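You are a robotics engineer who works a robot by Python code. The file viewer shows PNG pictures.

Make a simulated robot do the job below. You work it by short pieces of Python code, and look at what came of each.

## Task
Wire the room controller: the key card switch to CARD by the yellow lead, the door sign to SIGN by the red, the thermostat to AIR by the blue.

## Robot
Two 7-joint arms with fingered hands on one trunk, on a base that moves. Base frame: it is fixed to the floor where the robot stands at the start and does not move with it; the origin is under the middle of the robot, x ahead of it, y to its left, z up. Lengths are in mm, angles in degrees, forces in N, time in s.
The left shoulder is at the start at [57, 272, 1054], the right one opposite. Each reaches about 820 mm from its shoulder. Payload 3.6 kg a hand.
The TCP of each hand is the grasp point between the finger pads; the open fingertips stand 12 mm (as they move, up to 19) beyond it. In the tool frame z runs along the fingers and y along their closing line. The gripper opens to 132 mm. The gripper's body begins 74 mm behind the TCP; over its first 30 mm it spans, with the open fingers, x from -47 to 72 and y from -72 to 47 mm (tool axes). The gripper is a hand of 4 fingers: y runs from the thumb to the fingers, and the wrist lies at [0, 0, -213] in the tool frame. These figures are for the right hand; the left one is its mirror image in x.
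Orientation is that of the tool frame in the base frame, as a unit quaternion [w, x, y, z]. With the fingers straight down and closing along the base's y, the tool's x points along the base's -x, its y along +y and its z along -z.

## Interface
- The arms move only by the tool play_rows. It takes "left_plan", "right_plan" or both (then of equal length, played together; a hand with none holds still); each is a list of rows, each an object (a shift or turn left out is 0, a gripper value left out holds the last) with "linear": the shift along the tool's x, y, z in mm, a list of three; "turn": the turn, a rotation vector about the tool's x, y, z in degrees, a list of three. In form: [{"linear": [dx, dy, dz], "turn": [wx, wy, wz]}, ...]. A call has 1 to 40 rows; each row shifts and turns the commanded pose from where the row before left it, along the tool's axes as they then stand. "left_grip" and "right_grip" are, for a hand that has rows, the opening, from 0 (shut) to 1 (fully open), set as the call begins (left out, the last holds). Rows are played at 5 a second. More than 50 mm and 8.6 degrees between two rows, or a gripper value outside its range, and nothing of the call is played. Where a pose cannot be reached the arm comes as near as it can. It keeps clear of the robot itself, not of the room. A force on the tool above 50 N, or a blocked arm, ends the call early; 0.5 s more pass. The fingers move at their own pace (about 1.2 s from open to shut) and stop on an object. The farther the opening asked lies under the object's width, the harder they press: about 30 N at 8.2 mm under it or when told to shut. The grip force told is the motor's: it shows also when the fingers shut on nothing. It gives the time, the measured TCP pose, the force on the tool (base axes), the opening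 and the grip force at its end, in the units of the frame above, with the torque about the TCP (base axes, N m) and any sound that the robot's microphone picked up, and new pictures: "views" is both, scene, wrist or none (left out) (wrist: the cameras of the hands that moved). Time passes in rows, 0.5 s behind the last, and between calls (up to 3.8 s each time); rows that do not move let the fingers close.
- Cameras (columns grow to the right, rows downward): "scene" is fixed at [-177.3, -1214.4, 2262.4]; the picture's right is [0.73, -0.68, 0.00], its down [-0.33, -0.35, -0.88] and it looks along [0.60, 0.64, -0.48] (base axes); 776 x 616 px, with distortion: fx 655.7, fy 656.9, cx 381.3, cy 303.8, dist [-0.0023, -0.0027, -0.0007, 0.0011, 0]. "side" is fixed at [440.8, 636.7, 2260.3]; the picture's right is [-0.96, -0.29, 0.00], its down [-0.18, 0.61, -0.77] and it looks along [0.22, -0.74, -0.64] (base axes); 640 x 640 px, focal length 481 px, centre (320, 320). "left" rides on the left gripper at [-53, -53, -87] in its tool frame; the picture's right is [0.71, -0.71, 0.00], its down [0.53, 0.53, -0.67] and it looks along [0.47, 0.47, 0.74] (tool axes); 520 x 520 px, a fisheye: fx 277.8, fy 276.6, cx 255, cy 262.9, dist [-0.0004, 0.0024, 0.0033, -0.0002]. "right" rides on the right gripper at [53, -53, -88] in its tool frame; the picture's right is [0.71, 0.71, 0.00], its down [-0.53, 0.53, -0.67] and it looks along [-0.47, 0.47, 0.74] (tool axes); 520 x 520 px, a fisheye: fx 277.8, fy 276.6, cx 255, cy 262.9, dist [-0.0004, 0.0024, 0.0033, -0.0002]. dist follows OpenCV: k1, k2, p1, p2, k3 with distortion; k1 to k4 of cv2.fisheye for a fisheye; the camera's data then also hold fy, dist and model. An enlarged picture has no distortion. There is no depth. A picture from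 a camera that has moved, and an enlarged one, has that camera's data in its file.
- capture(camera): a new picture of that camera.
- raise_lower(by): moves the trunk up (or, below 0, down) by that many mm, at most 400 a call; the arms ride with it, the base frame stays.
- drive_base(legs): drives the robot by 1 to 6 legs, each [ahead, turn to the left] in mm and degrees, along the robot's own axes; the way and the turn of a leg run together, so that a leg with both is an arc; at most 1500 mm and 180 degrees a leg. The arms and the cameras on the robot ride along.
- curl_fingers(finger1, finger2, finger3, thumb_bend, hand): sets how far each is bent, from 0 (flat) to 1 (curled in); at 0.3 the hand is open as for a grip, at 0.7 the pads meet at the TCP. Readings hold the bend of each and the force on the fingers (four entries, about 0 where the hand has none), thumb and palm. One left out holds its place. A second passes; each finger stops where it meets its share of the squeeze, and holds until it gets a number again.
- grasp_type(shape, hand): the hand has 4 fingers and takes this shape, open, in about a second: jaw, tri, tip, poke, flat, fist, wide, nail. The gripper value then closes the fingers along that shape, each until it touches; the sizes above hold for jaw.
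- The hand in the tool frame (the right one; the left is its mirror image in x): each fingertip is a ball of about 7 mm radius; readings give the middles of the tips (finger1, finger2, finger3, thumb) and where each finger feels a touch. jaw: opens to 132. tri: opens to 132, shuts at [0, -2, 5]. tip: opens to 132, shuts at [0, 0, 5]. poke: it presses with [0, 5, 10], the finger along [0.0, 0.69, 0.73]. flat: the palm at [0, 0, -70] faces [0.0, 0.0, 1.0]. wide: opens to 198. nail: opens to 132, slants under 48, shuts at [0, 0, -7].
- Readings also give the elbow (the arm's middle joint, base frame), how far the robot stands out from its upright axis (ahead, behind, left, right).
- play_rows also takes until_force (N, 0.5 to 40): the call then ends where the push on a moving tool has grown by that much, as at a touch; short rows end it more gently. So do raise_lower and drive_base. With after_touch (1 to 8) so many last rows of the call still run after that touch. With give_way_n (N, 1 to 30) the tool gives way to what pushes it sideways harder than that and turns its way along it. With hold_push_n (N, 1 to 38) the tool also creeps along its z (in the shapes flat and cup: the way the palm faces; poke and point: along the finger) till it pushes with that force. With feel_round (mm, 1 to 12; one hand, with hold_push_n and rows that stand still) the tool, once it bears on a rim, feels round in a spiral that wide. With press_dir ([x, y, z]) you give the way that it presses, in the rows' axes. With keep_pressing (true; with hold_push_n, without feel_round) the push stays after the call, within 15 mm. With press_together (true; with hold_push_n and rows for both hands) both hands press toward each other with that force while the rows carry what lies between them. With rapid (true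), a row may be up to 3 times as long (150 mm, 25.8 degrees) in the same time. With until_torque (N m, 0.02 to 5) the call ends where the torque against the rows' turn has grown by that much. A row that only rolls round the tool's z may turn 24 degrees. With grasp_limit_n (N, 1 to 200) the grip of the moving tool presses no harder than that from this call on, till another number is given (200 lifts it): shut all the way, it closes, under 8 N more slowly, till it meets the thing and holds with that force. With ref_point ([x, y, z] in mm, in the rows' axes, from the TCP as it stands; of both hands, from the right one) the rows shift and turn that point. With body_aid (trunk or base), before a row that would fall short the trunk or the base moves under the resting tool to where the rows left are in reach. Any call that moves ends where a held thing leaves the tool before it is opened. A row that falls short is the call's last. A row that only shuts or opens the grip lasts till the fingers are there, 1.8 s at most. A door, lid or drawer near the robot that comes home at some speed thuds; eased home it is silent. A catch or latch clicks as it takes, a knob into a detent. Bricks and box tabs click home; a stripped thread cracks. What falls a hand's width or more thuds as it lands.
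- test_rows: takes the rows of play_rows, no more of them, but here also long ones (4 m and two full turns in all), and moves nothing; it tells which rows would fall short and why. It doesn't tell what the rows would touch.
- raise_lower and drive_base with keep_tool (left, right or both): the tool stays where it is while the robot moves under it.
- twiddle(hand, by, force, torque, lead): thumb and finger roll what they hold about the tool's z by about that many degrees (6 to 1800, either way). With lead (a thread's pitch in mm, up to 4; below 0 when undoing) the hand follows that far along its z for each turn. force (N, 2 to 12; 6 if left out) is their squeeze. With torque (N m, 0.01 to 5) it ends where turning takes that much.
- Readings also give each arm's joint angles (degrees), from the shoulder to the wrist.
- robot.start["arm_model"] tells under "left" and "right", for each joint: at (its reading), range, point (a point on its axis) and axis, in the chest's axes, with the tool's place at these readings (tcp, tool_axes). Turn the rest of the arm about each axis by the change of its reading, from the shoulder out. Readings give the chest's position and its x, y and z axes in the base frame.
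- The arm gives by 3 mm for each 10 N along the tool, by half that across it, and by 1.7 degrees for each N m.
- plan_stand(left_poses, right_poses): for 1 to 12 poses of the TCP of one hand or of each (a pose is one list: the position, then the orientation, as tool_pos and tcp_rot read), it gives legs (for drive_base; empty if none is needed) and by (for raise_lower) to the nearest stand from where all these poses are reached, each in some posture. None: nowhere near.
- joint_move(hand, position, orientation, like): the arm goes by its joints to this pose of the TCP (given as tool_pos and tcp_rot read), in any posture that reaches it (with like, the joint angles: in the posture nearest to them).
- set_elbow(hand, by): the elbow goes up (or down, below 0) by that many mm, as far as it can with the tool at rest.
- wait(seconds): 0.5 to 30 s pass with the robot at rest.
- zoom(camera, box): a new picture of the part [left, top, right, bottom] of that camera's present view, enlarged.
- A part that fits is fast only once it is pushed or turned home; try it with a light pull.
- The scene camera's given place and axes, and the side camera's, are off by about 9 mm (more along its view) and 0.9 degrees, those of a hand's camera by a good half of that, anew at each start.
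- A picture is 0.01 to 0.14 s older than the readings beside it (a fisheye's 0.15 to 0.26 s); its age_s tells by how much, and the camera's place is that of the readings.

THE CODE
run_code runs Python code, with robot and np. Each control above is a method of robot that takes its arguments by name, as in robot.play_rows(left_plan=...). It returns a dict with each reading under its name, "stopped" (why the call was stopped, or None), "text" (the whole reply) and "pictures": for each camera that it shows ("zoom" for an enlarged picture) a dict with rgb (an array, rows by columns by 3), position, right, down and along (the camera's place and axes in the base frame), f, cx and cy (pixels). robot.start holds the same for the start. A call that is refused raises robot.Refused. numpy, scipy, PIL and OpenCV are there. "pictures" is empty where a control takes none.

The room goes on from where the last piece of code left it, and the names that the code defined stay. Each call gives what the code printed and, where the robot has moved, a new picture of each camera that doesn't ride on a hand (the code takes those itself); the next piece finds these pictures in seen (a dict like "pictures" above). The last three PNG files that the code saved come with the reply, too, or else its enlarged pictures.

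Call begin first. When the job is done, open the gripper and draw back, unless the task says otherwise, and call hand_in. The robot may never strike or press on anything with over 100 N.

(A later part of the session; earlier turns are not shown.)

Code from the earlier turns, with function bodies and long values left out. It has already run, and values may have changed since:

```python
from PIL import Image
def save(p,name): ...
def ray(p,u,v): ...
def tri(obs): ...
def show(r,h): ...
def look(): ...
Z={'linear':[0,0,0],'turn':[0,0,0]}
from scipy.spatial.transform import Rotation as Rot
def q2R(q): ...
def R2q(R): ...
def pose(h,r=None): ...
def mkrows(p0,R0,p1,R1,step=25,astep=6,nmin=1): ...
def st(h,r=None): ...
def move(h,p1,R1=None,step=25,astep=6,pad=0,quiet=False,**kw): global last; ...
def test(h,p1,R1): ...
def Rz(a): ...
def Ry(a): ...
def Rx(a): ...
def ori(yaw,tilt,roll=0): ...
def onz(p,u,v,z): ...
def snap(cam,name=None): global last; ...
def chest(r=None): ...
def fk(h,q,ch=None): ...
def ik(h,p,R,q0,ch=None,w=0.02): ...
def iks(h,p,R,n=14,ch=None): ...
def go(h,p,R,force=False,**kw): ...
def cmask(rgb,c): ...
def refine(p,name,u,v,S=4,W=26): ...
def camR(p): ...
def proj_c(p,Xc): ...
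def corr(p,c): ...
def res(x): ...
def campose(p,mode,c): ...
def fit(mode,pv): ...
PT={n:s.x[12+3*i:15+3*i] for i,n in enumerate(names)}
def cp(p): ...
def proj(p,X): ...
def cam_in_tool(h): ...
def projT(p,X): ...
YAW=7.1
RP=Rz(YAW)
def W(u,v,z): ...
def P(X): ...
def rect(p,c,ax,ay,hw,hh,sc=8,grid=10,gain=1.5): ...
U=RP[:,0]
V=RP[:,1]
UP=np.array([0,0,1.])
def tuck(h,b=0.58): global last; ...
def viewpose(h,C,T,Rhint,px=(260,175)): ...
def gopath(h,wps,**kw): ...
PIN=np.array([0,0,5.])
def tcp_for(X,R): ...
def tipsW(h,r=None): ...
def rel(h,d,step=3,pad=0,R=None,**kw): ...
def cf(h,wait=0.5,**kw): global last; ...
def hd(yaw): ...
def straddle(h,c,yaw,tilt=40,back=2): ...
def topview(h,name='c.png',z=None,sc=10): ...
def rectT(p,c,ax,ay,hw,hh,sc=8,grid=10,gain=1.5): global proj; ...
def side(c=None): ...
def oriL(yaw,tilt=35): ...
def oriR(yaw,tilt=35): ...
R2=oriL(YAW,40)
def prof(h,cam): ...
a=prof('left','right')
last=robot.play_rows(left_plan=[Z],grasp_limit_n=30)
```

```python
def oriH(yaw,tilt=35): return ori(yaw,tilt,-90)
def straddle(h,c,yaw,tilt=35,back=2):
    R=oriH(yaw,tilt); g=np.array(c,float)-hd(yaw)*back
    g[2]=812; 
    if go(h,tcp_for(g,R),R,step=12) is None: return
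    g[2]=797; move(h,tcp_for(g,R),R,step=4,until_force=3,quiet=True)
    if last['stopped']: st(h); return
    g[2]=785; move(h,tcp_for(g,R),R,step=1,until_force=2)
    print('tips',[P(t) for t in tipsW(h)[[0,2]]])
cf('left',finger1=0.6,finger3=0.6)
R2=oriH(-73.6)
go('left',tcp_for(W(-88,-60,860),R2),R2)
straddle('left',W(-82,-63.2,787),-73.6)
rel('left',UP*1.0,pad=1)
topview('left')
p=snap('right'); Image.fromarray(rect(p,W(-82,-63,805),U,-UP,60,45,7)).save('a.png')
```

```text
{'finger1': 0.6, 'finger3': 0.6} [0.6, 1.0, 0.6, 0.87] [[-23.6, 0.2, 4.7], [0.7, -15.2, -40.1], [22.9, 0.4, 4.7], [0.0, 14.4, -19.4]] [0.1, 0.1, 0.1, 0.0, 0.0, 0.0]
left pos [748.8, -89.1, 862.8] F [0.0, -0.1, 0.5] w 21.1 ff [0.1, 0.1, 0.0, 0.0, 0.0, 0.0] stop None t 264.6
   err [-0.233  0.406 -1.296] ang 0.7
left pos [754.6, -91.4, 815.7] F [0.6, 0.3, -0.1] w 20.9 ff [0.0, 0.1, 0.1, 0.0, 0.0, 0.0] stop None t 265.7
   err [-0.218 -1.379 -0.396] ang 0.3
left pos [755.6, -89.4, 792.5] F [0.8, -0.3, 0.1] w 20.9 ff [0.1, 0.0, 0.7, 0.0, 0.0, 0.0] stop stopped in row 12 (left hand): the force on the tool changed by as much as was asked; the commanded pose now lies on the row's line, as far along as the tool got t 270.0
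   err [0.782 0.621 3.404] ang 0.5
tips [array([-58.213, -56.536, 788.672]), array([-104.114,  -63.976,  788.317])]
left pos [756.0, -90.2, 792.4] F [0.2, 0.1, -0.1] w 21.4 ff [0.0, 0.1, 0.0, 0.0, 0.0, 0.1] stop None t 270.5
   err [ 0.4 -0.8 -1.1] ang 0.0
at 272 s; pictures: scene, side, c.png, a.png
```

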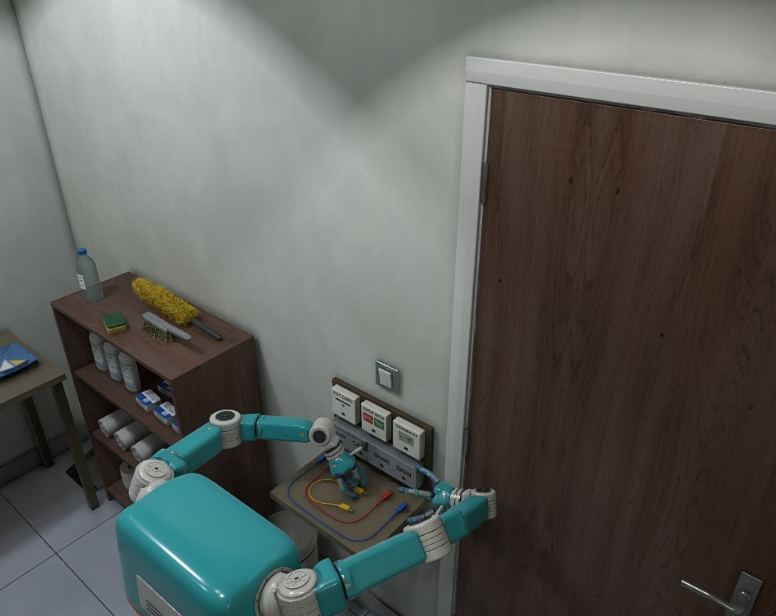

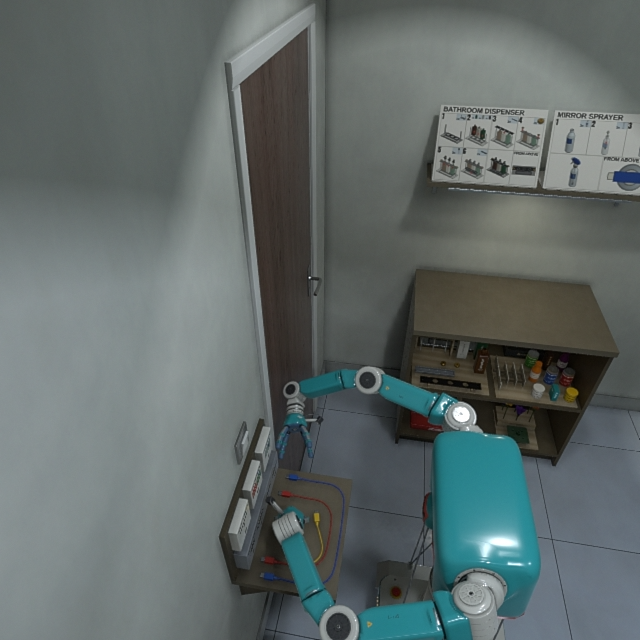

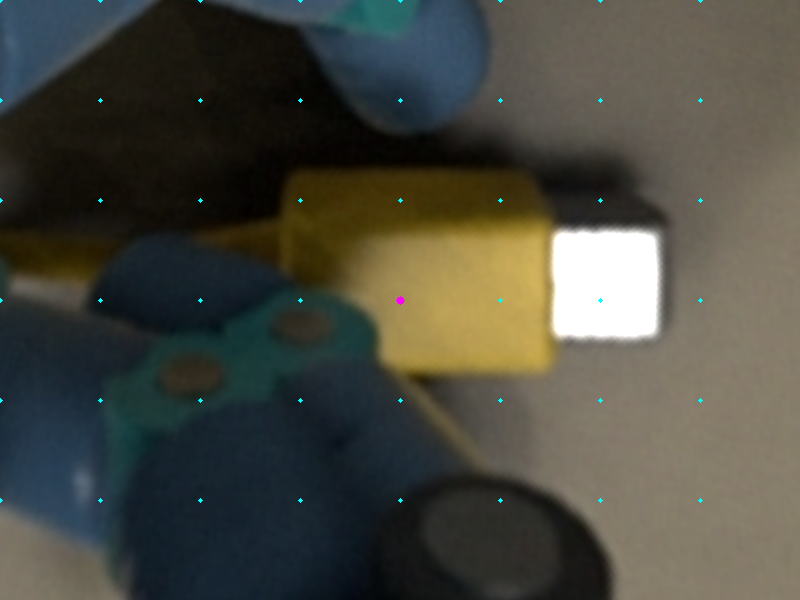

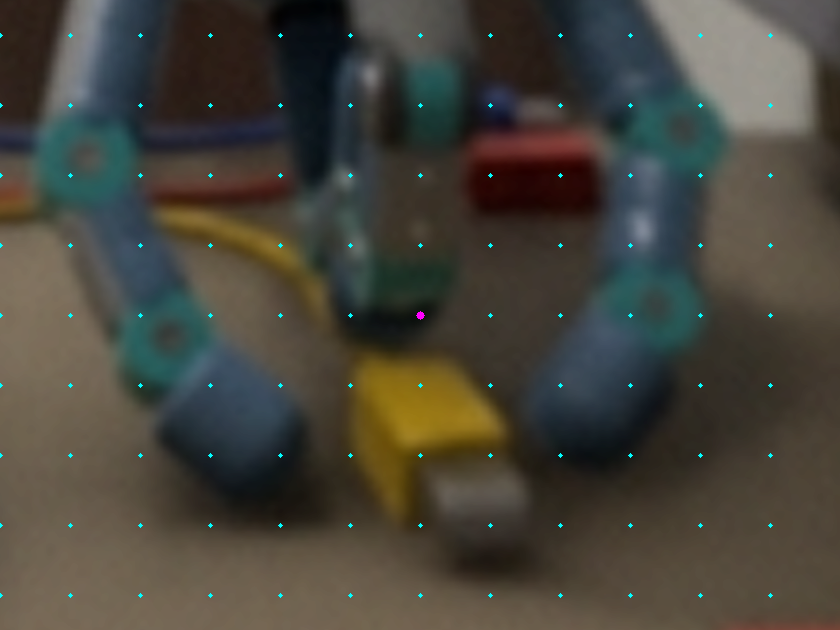

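```python
ims=[]
cf('left',finger1=0.635,finger3=0.635)
for b in [0.655,0.67,0.69]:
    cf('left',finger1=b,finger3=b,wait=1); print(last['left_grip_force'],last.get('left_touch'),last['left_mean force']); side(W(-82,-63,797))
    t=np.array(last['left_fingertips'])
    if abs(t[0,2]-t[2,2])>3: break
Image.fromarray(np.hstack(ims)).save('a.png'); topview('left');
```

```text
{'finger1': 0.635, 'finger3': 0.635} [0.63, 1.0, 0.63, 0.86] [[-17.6, 0.3, 4.9], [-0.2, -14.7, -39.9], [18.2, 0.0, 5.9], [-0.1, 15.5, -18.0]] [0.0, 0.0, 0.0, 0.0, 0.0, 0.0]
{'finger1': 0.655, 'finger3': 0.655} [0.65, 1.0, 0.65, 0.87] [[-15.0, 0.9, 4.7], [-0.2, -14.7, -39.9], [15.5, 0.7, 5.3], [-0.2, 15.2, -18.5]] [0.1, 0.1, 0.1, 0.1, 0.0, 0.1]
0.0 None [0.27, -0.26, 0.15]
{'finger1': 0.67, 'finger3': 0.67} [0.67, 1.0, 0.66, 0.87] [[-12.1, -0.1, 4.0], [-0.2, -14.7, -39.9], [13.2, 0.2, 5.0], [-0.9, 14.8, -18.8]] [5.5, 0.0, 5.4, 0.1, 0.0, 0.1]
5.4 [[-7.6, -0.1, 4.5], None, [8.1, -0.2, 4.6], None] [0.07, 0.22, -0.02]
{'finger1': 0.69, 'finger3': 0.69} [0.65, 1.0, 0.65, 0.87] [[-12.1, 0.8, 8.5], [-0.2, -14.7, -39.9], [12.1, 0.3, 8.6], [0.3, 14.6, -19.6]] [8.9, 0.0, 9.7, 0.1, 0.0, 0.0]
9.3 [[-8.7, -0.4, 8.0], None, [9.1, 0.1, 8.8], None] [-0.94, 0.81, 2.46]
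at 281 s; pictures: scene, side, a.png, c.png
```

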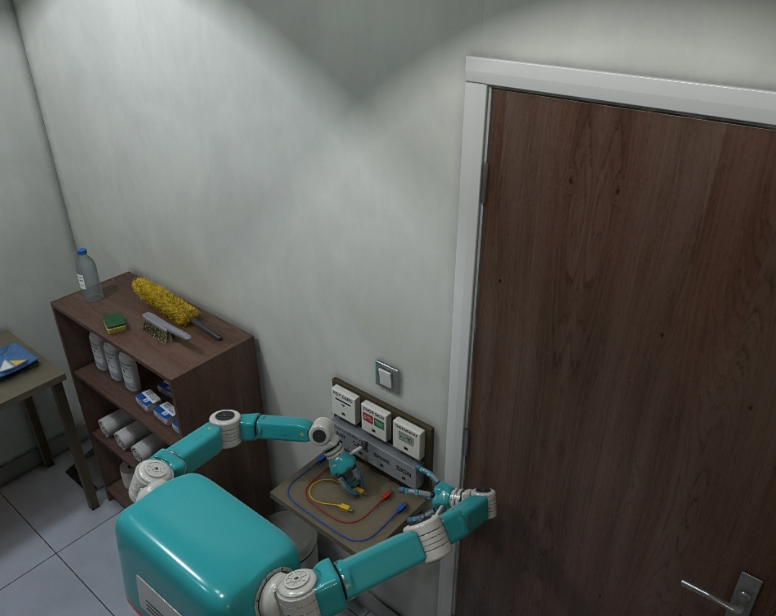

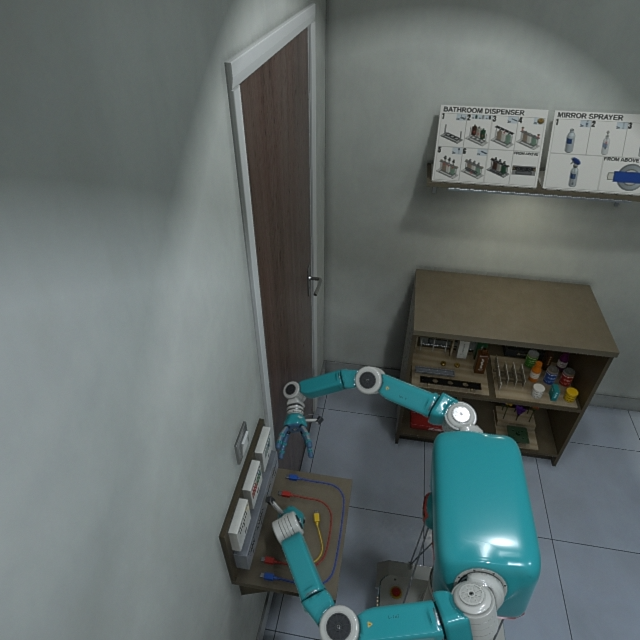

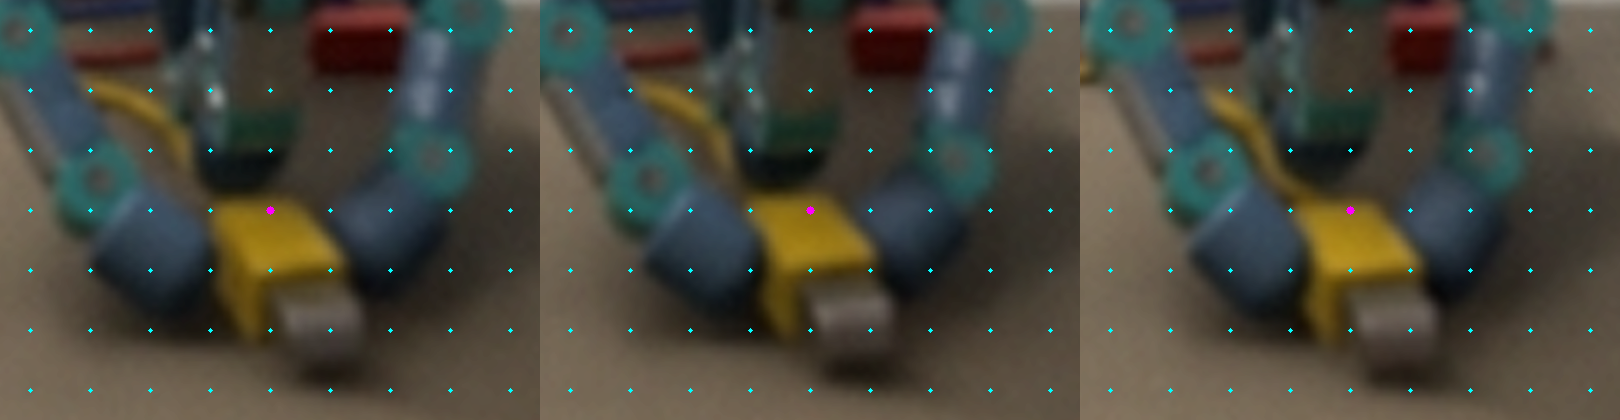

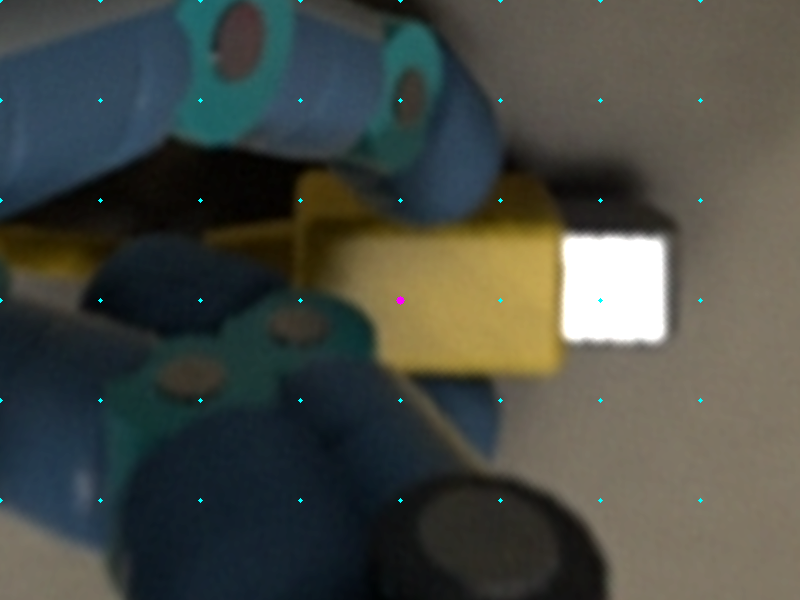

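```python
rel('left',UP*20,step=4); show(last,'left')
R2=oriH(YAW)
go('left',tcp_for(W(-70,-20,846),R2),R2,step=8,astep=4); show(last,'left'); print(last['left_joint angles'],last['left_finger forces'])
p=snap('right','a.png'); lp,lR=pose('left'); Image.fromarray(rect(p,lp+lR@PIN,U,-UP,60,45,7)).save('b.png')
topview('left');
```

```text
left pos [755.3, -89.4, 815.2] F [-0.8, 0.6, -0.8] w 18.5 ff [8.2, 0.0, 8.3, 0.0, 0.0, 0.1] stop None t 282.4
   err [ 0.9  1.  -0.3] ang 0.1
left pos [755.3, -89.4, 815.2] w 18.5 bend [0.66, 1.0, 0.65, 0.87] tips [[-12.1, 0.8, 8.5], [-0.2, -14.7, -39.9], [12.9, -0.4, 7.7], [-0.3, 15.1, -19.2]] stop None
left pos [759.2, -51.0, 850.3] F [0.6, -0.3, 0.1] w 18.1 ff [8.3, 0.0, 8.2, 0.1, 0.0, 0.1] stop None t 287.3
   err [-0.715 -0.306  0.204] ang 0.5
left pos [759.2, -51.0, 850.3] w 18.1 bend [0.66, 1.0, 0.65, 0.87] tips [[-12.1, 0.8, 8.5], [0.2, -13.6, -41.7], [12.8, 0.1, 9.3], [0.5, 14.9, -18.8]] stop None
[90.4, 31.3, -72.1, 95.0, -125.7, 84.7, 81.8] [8.3, 0.0, 8.2, 0.1, 0.0, 0.1]
at 288 s; pictures: scene, side, a.png, b.png, c.png
```

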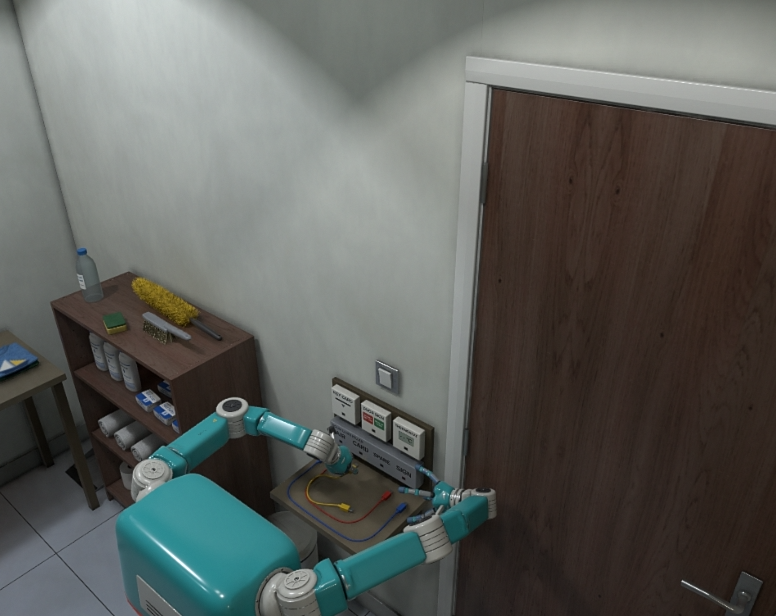

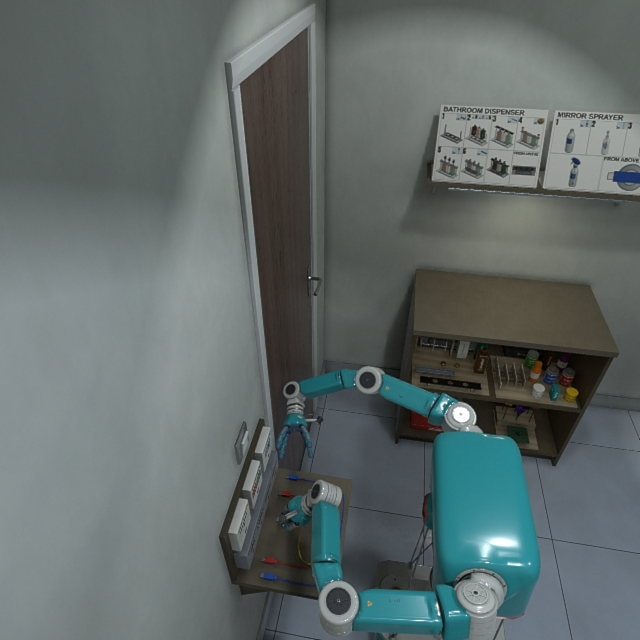

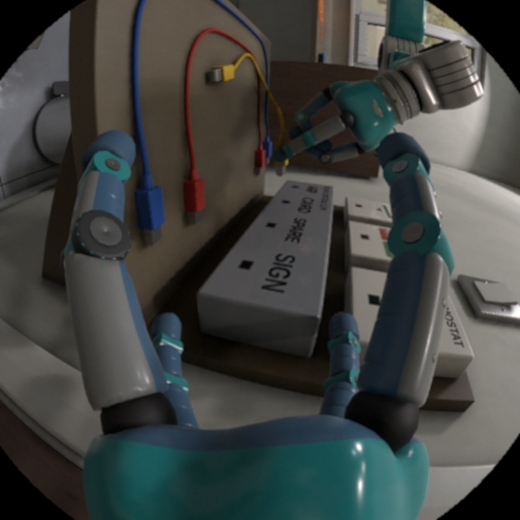

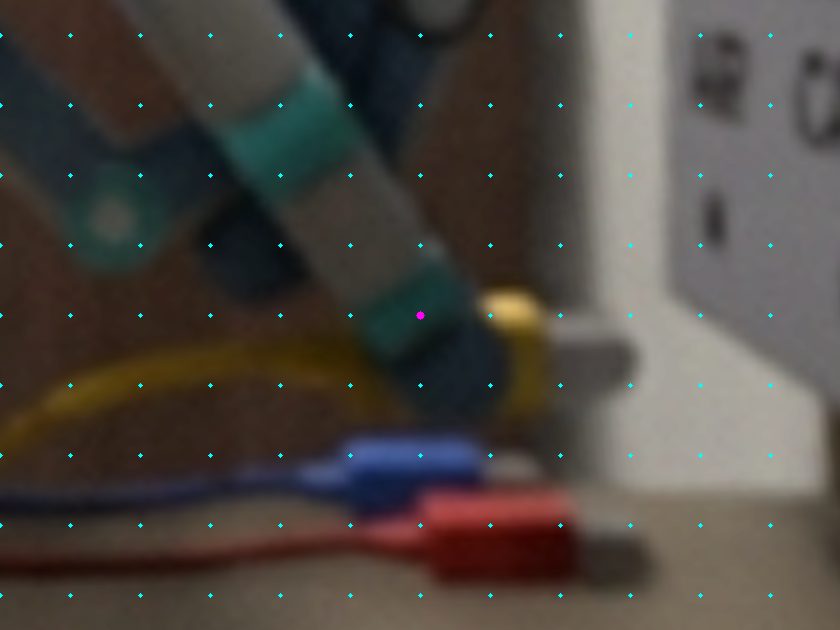

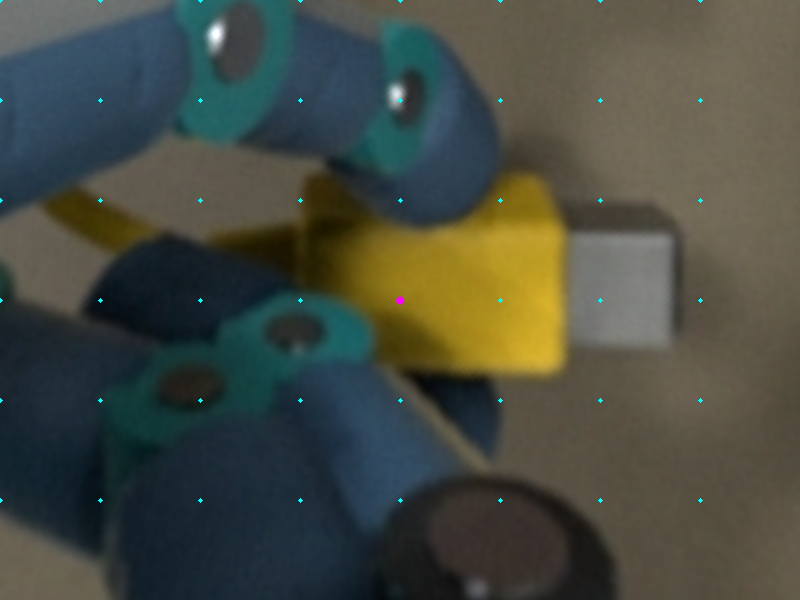

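```python
def snapz(cam,X,hw=45):
    p=snap(cam); u,v=proj(p,X)[0]
    u=min(max(u,hw),520-hw); v=min(max(v,hw),520-hw)
    z=dict(robot.zoom(camera=cam,box=[int(u-hw),int(v-hw),int(u+hw),int(v+hw)])['pictures']['zoom'])
    z.update(tp=p['tp'],tR=p['tR'],cam=cam); z['full']=p; return z
go('left',tcp_for(W(-38,0,850.5),R2),R2,step=6)
def align_views(h,sock,v0=None):
    o='right' if h=='left' else 'left'
    S=PT[sock]
    zs=snapz(o,S-U*22,45); zt=snapz(h,S-U*15,70)
    a=rect(zs,S,U,-UP,50,25,12,gain=1.8)[:,:720]
    b=rect(zt,S,U,-V,50,25,12,gain=1.8)[:,:720]
    Image.fromarray(np.hstack([a,b])).save('a.png'); Image.fromarray(np.hstack([zs['rgb'],zt['rgb']])).save('b.png')
    return zs,zt
zs,zt=align_views('left','CARD')
```

```text
left pos [791.3, -25.9, 855.1] F [-0.4, -0.7, -0.5] w 17.8 ff [8.2, 0.0, 8.2, 0.0, 0.0, 0.0] stop None t 289.9
   err [2.103 0.992 0.504] ang 0.2
at 291 s; pictures: scene, side, a.png, b.png
```

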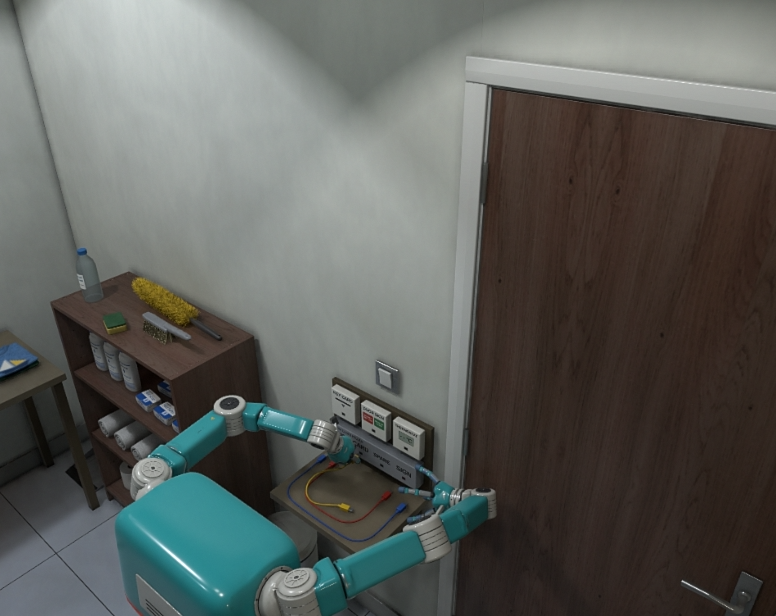

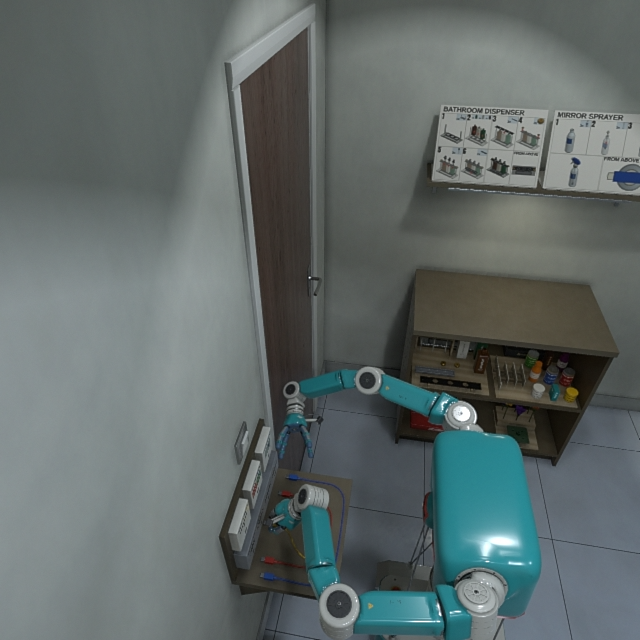

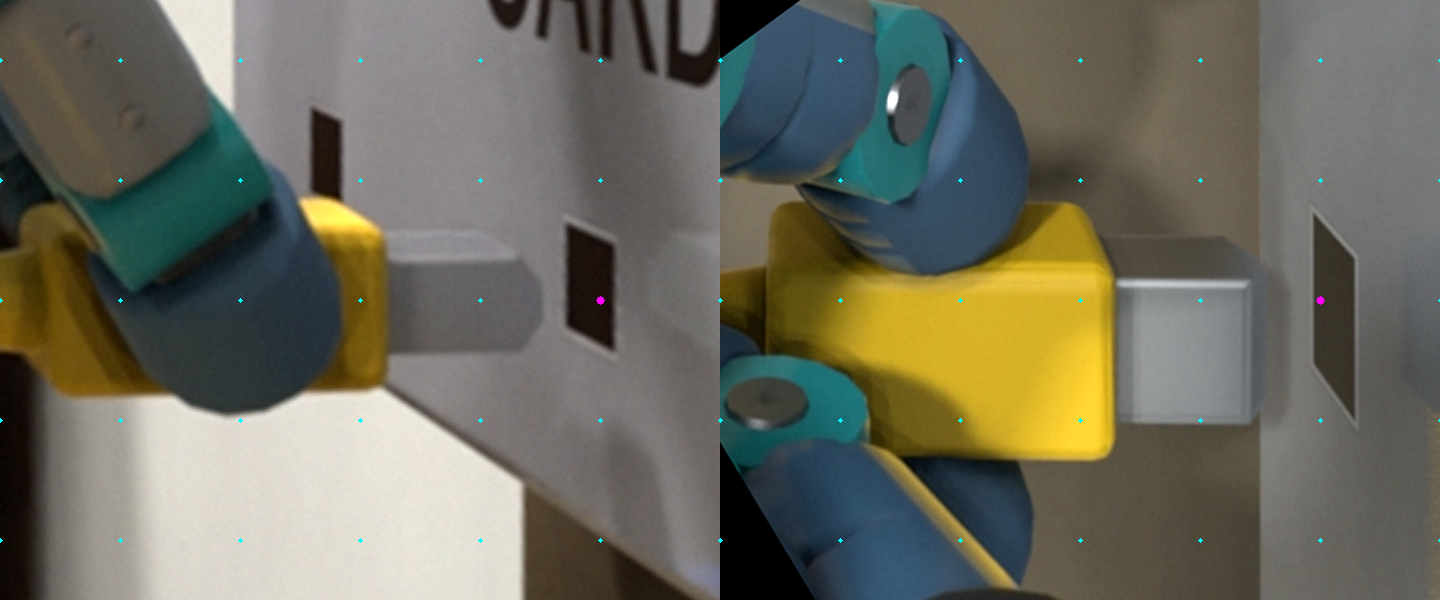

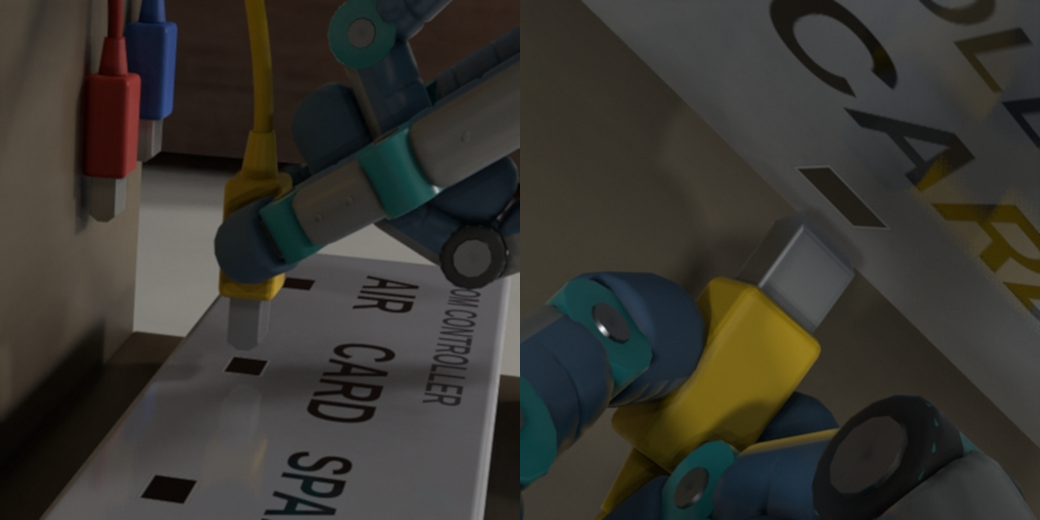

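```python
def adjust(h,du=0,dv=0,dz=0,pitch=0,yaw=0,roll=0,reach=29,**kw):
    # pitch>0: nose up; about the plug's tip
    p,R=pose(h); tip=p+R@PIN+U*reach-UP*4.5
    D=Rot.from_rotvec(np.radians(-V*pitch+UP*yaw+U*roll)).as_matrix()
    return move(h,tip+D@(p-tip)+U*du+V*dv+UP*dz,D@R,**{'step':2,'astep':2,'pad':1,**kw})
adjust('left',du=3,dv=1.2,dz=0.4,pitch=-1)
zs,zt=align_views('left','CARD')
```

```text
left pos [792.9, -24.8, 855.1] F [-0.5, 0.6, -0.2] w 18.4 ff [8.3, 0.1, 8.3, 0.0, 0.1, 0.0] stop None t 291.6
   err [-1.082  0.019 -0.955] ang 0.3
at 293 s; pictures: scene, side, a.png, b.png
```

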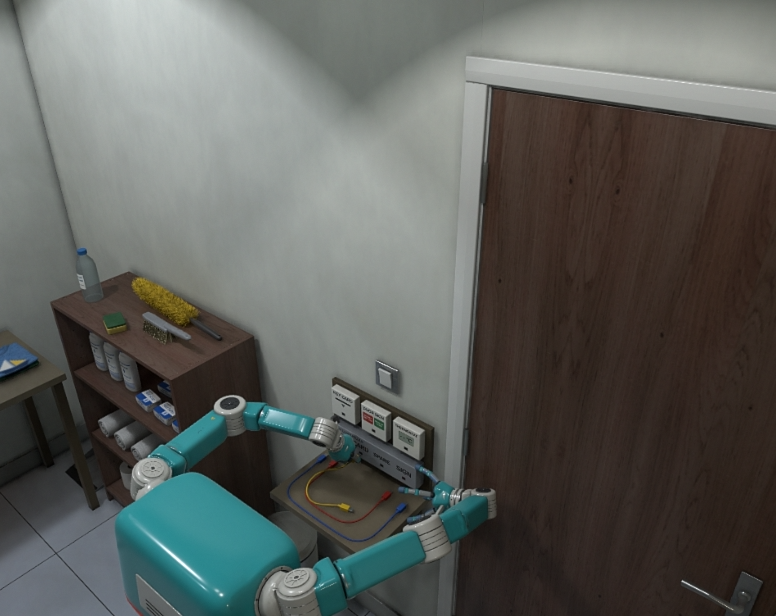

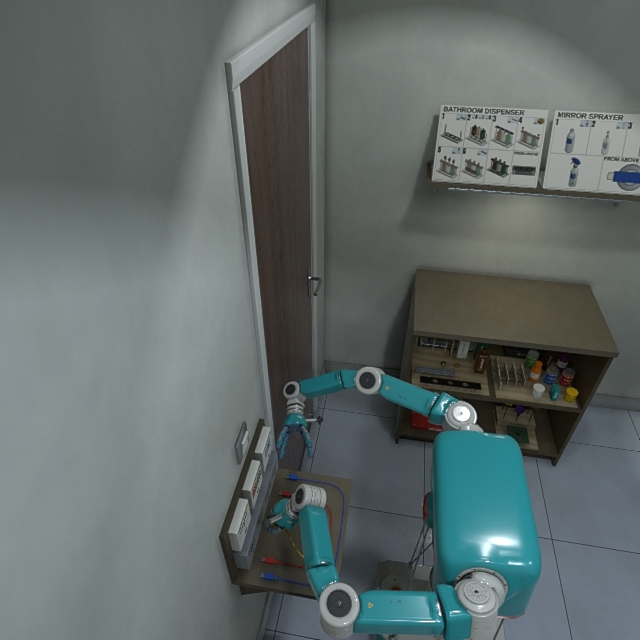

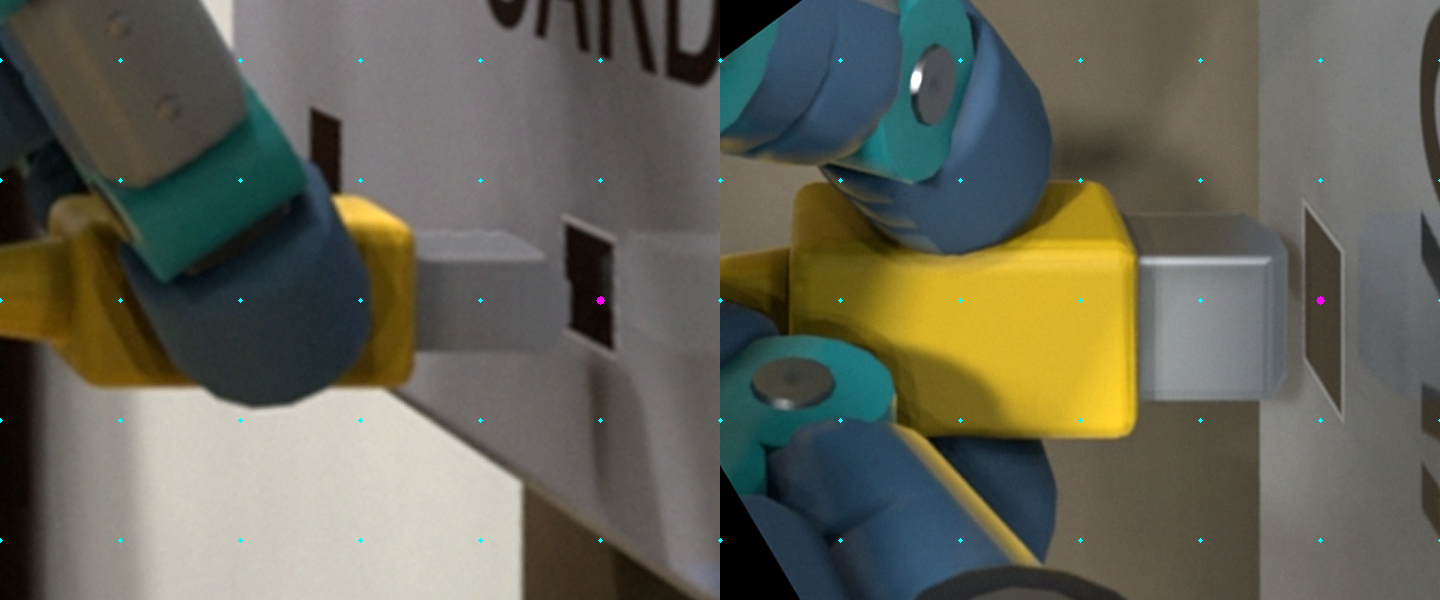

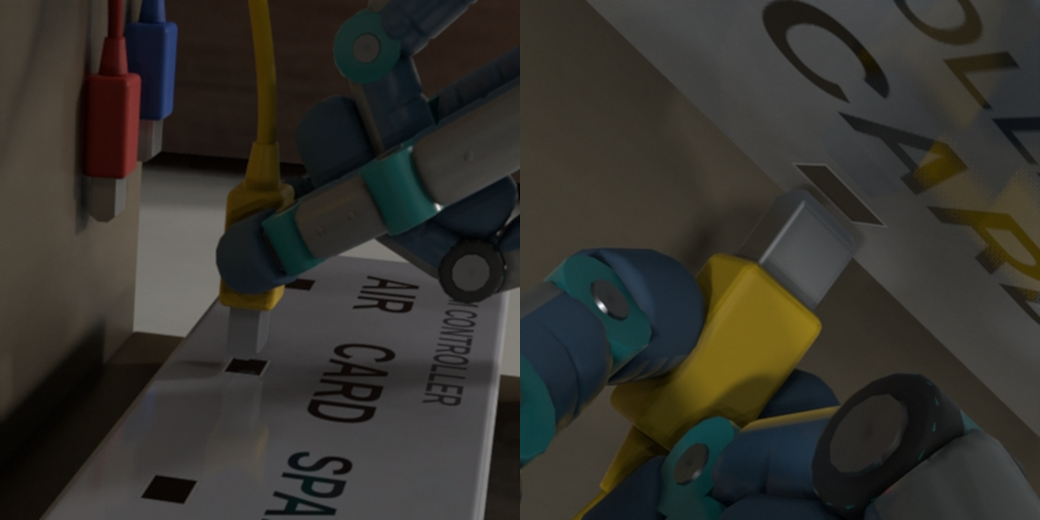

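```python
adjust('left',dz=0.5,quiet=True)
def push(h,d,F,step=1.0):
    p0=pose(h)[0]
    rel(h,U*d,step=step,until_force=F,quiet=True); r=last
    print('moved',RP.T@(pose(h)[0]-p0),'F',RP.T@np.array(r[h+'_ft_force']),'pin',P(pose(h)[0]+pose(h)[1]@PIN),'ff',r[h+'_finger forces'],r[h+'_fingertips'][0],r[h+'_fingertips'][2]); print('  ',r['stopped'],[l for l in r['text'].split('\n') if 'sound' in l or 'heard' in l or 'click' in l])
push('left',19,6)
zs,zt=align_views('left','CARD'); print(RP.T@np.array(last['left_mean force']))
```

```text
moved [10.456  0.612  1.4  ] F [-3.126  1.599  1.6  ] pin [-22.602   2.194 853.039] ff [9.5, 0.0, 8.6, 0.1, 0.0, 0.1] [-11.2, 0.3, 6.8] [12.8, 0.1, 9.3]
   stopped in row 16 (left hand): the force on the tool changed by as much as was asked; the commanded pose now lies on the row's line, as far along as the tool got []
[-2.972  0.652 -0.65 ]
at 298 s; pictures: scene, side, a.png, b.png
```

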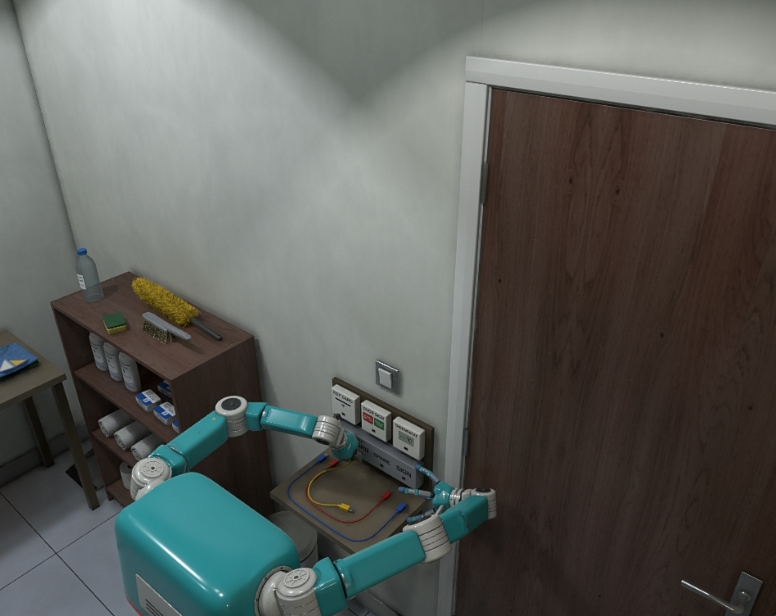

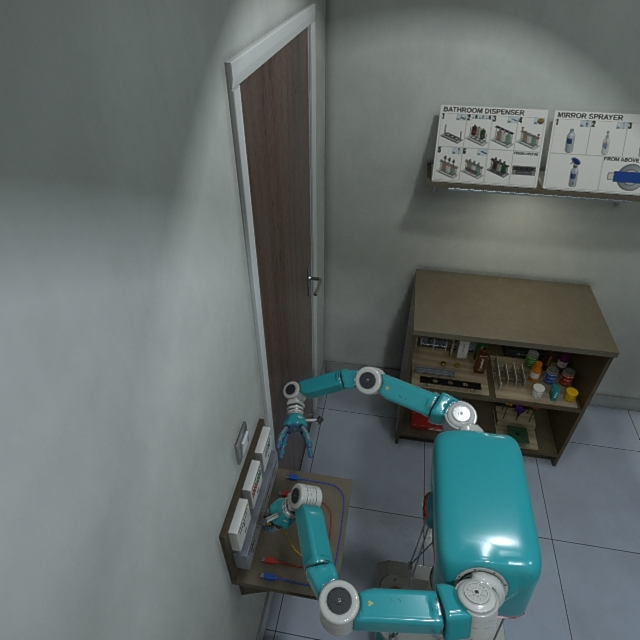

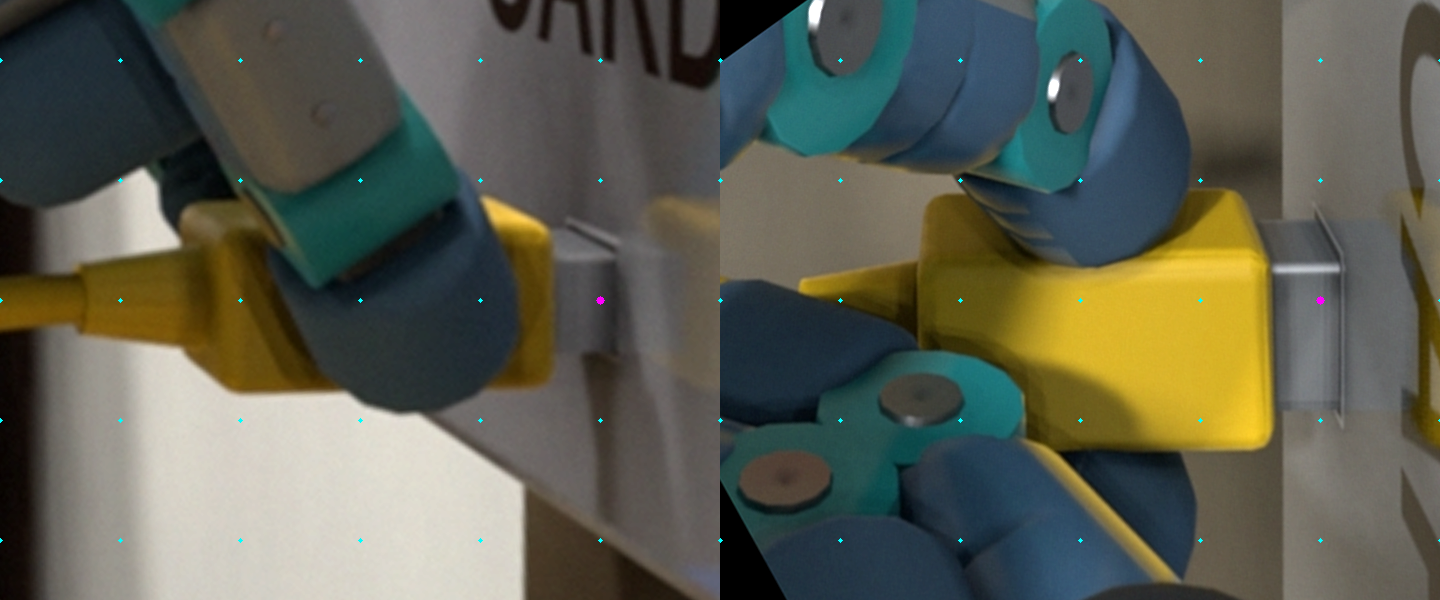

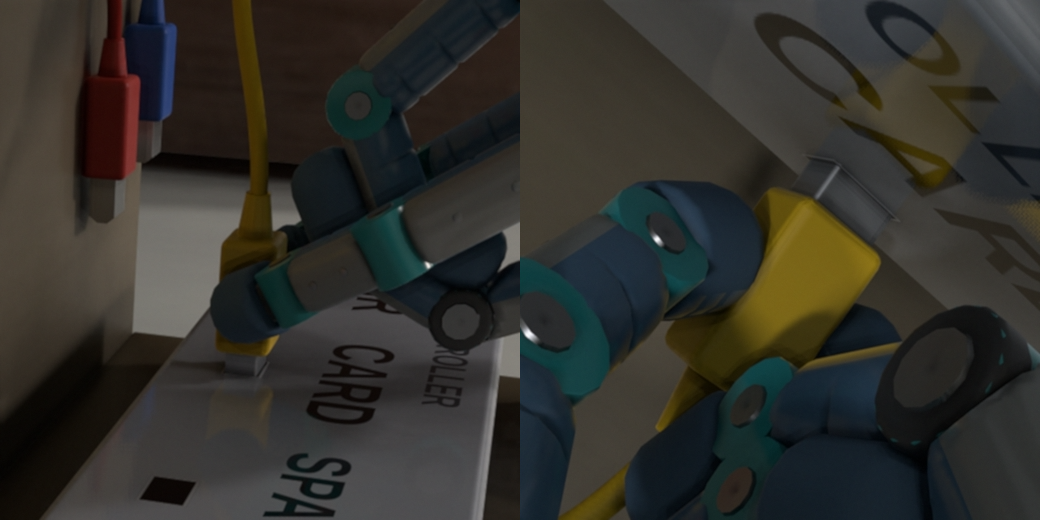

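```python
push('left',10,11,step=0.7)
zs,zt=align_views('left','CARD'); print(RP.T@np.array(last['left_mean force']))
```

```text
moved [ 7.17  -0.691 -1.8  ] F [-7.679  2.266  0.4  ] pin [-15.548   1.522 851.428] ff [9.5, 0.0, 8.3, 0.1, 0.1, 0.0] [-9.6, 0.2, 6.8] [13.0, 0.3, 7.7]
   None []
[-8.321  1.238 -0.48 ]
at 303 s; pictures: scene, side, a.png, b.png
```

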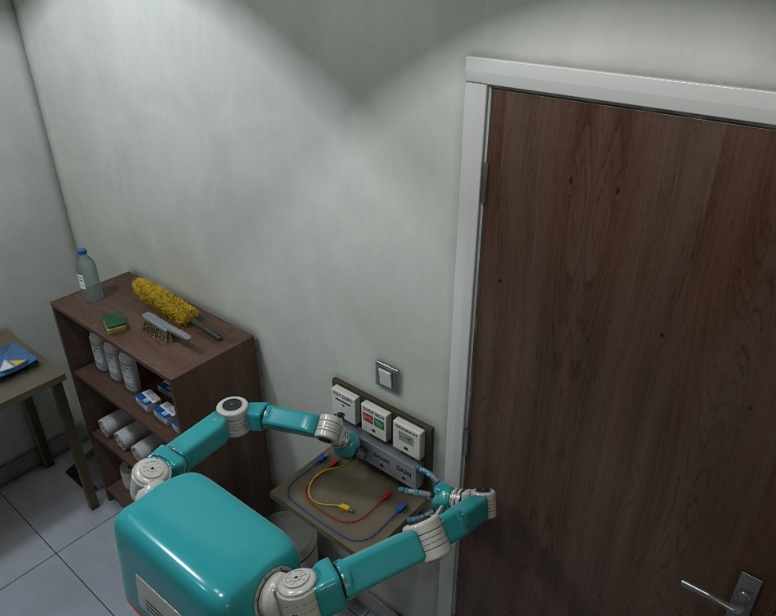

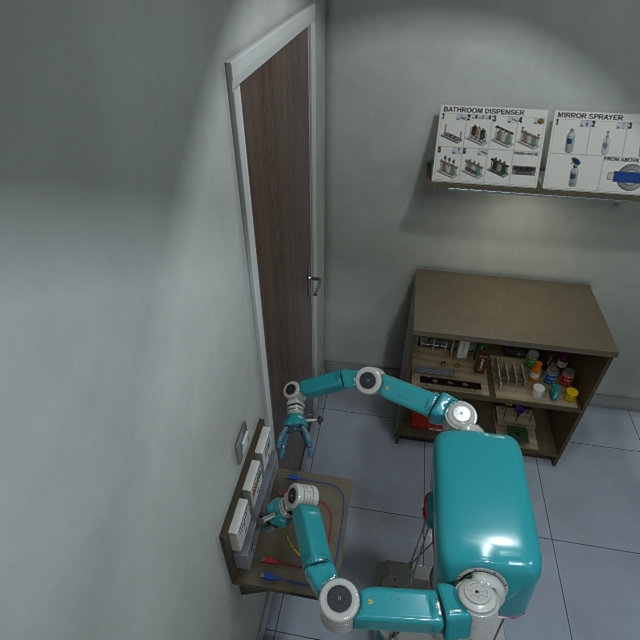

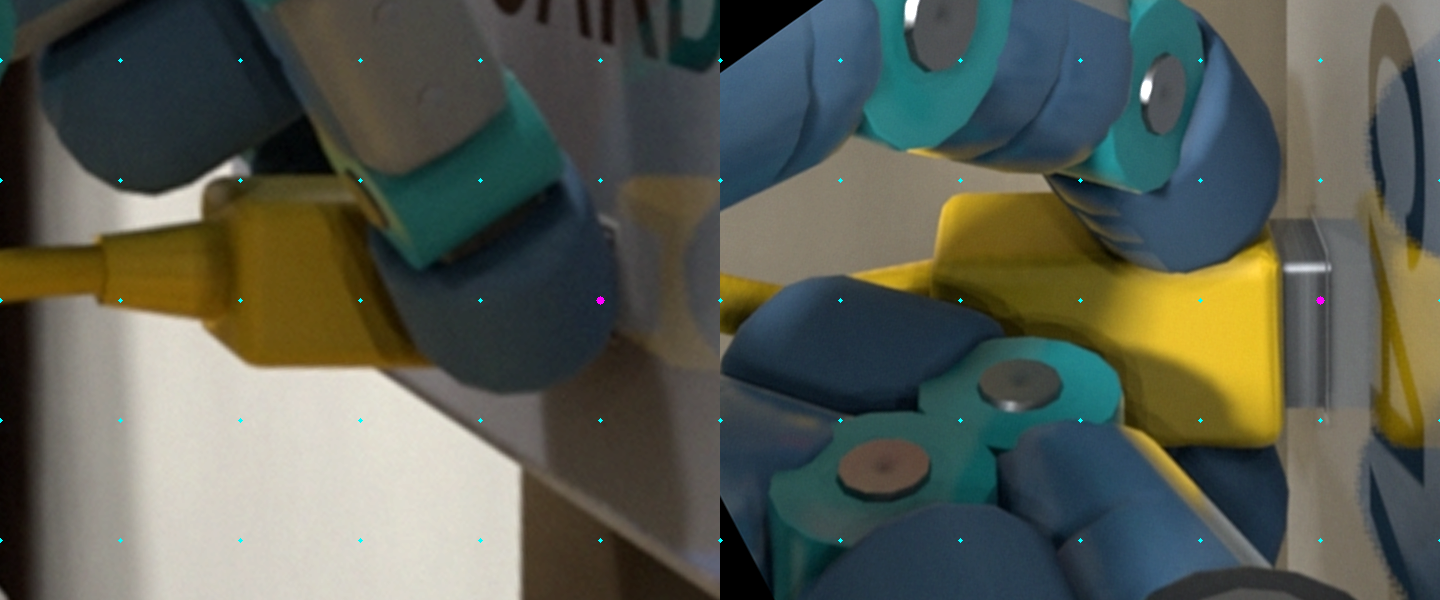

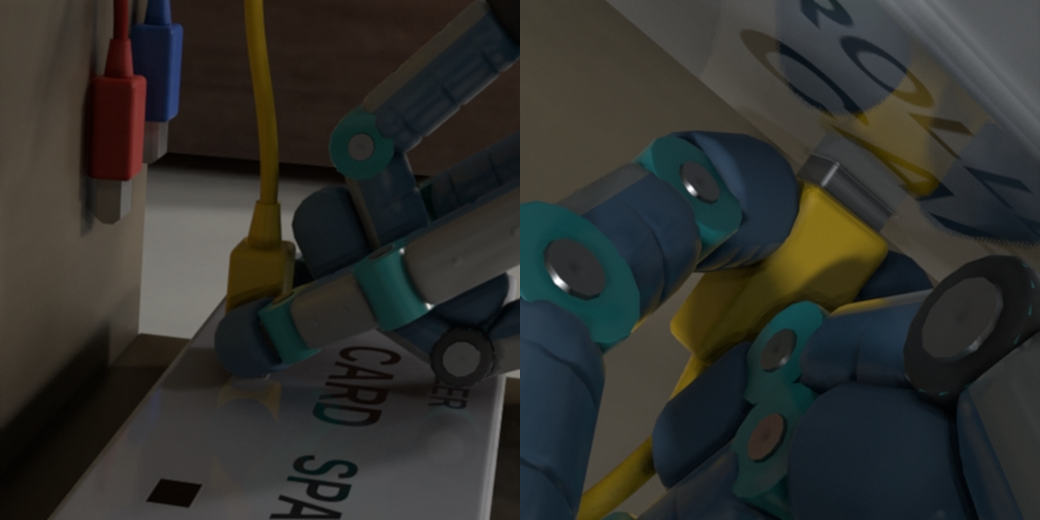

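```python
rel('left',-U*1.5,pad=1,quiet=True)
cf('left',finger1=0.62,finger3=0.62,wait=1)
rel('left',-U*29-V*0.5,step=4)
cf('left',finger1=0.66,finger3=0.66)
cf('left',finger1=0.69,finger3=0.69)
zs,zt=align_views('left','CARD'); print(RP.T@np.array(last['left_mean force']))
```

```text
{'finger1': 0.62, 'finger3': 0.62} [0.62, 1.0, 0.62, 0.87] [[-19.5, 0.0, 6.1], [-0.2, -15.9, -43.1], [20.8, 0.6, 5.9], [-0.2, 15.4, -19.0]] [0.1, 0.1, 0.0, 0.1, 0.1, 0.0]
left pos [784.3, -24.7, 855.2] F [0.2, 0.1, 1.4] w 20.6 ff [0.0, 0.0, 0.1, 0.1, 0.0, 0.0] stop None t 307.3
   err [-2.584  2.481  0.5  ] ang 0.2
{'finger1': 0.66, 'finger3': 0.66} [0.66, 1.0, 0.66, 0.88] [[-12.5, 0.3, 5.5], [-0.2, -15.9, -43.1], [13.8, 0.0, 5.3], [0.9, 16.4, -19.6]] [0.0, 0.1, 0.1, 0.0, 0.0, 0.0]
{'finger1': 0.69, 'finger3': 0.69} [0.69, 1.0, 0.69, 0.89] [[-8.1, 1.3, 5.8], [0.1, -15.4, -43.6], [8.6, 0.1, 5.2], [-0.8, 15.8, -21.2]] [1.3, 0.0, 0.9, 0.0, 0.1, 0.0]
[-0.384 -0.577  0.1  ]
at 311 s; pictures: scene, side, a.png, b.png
```

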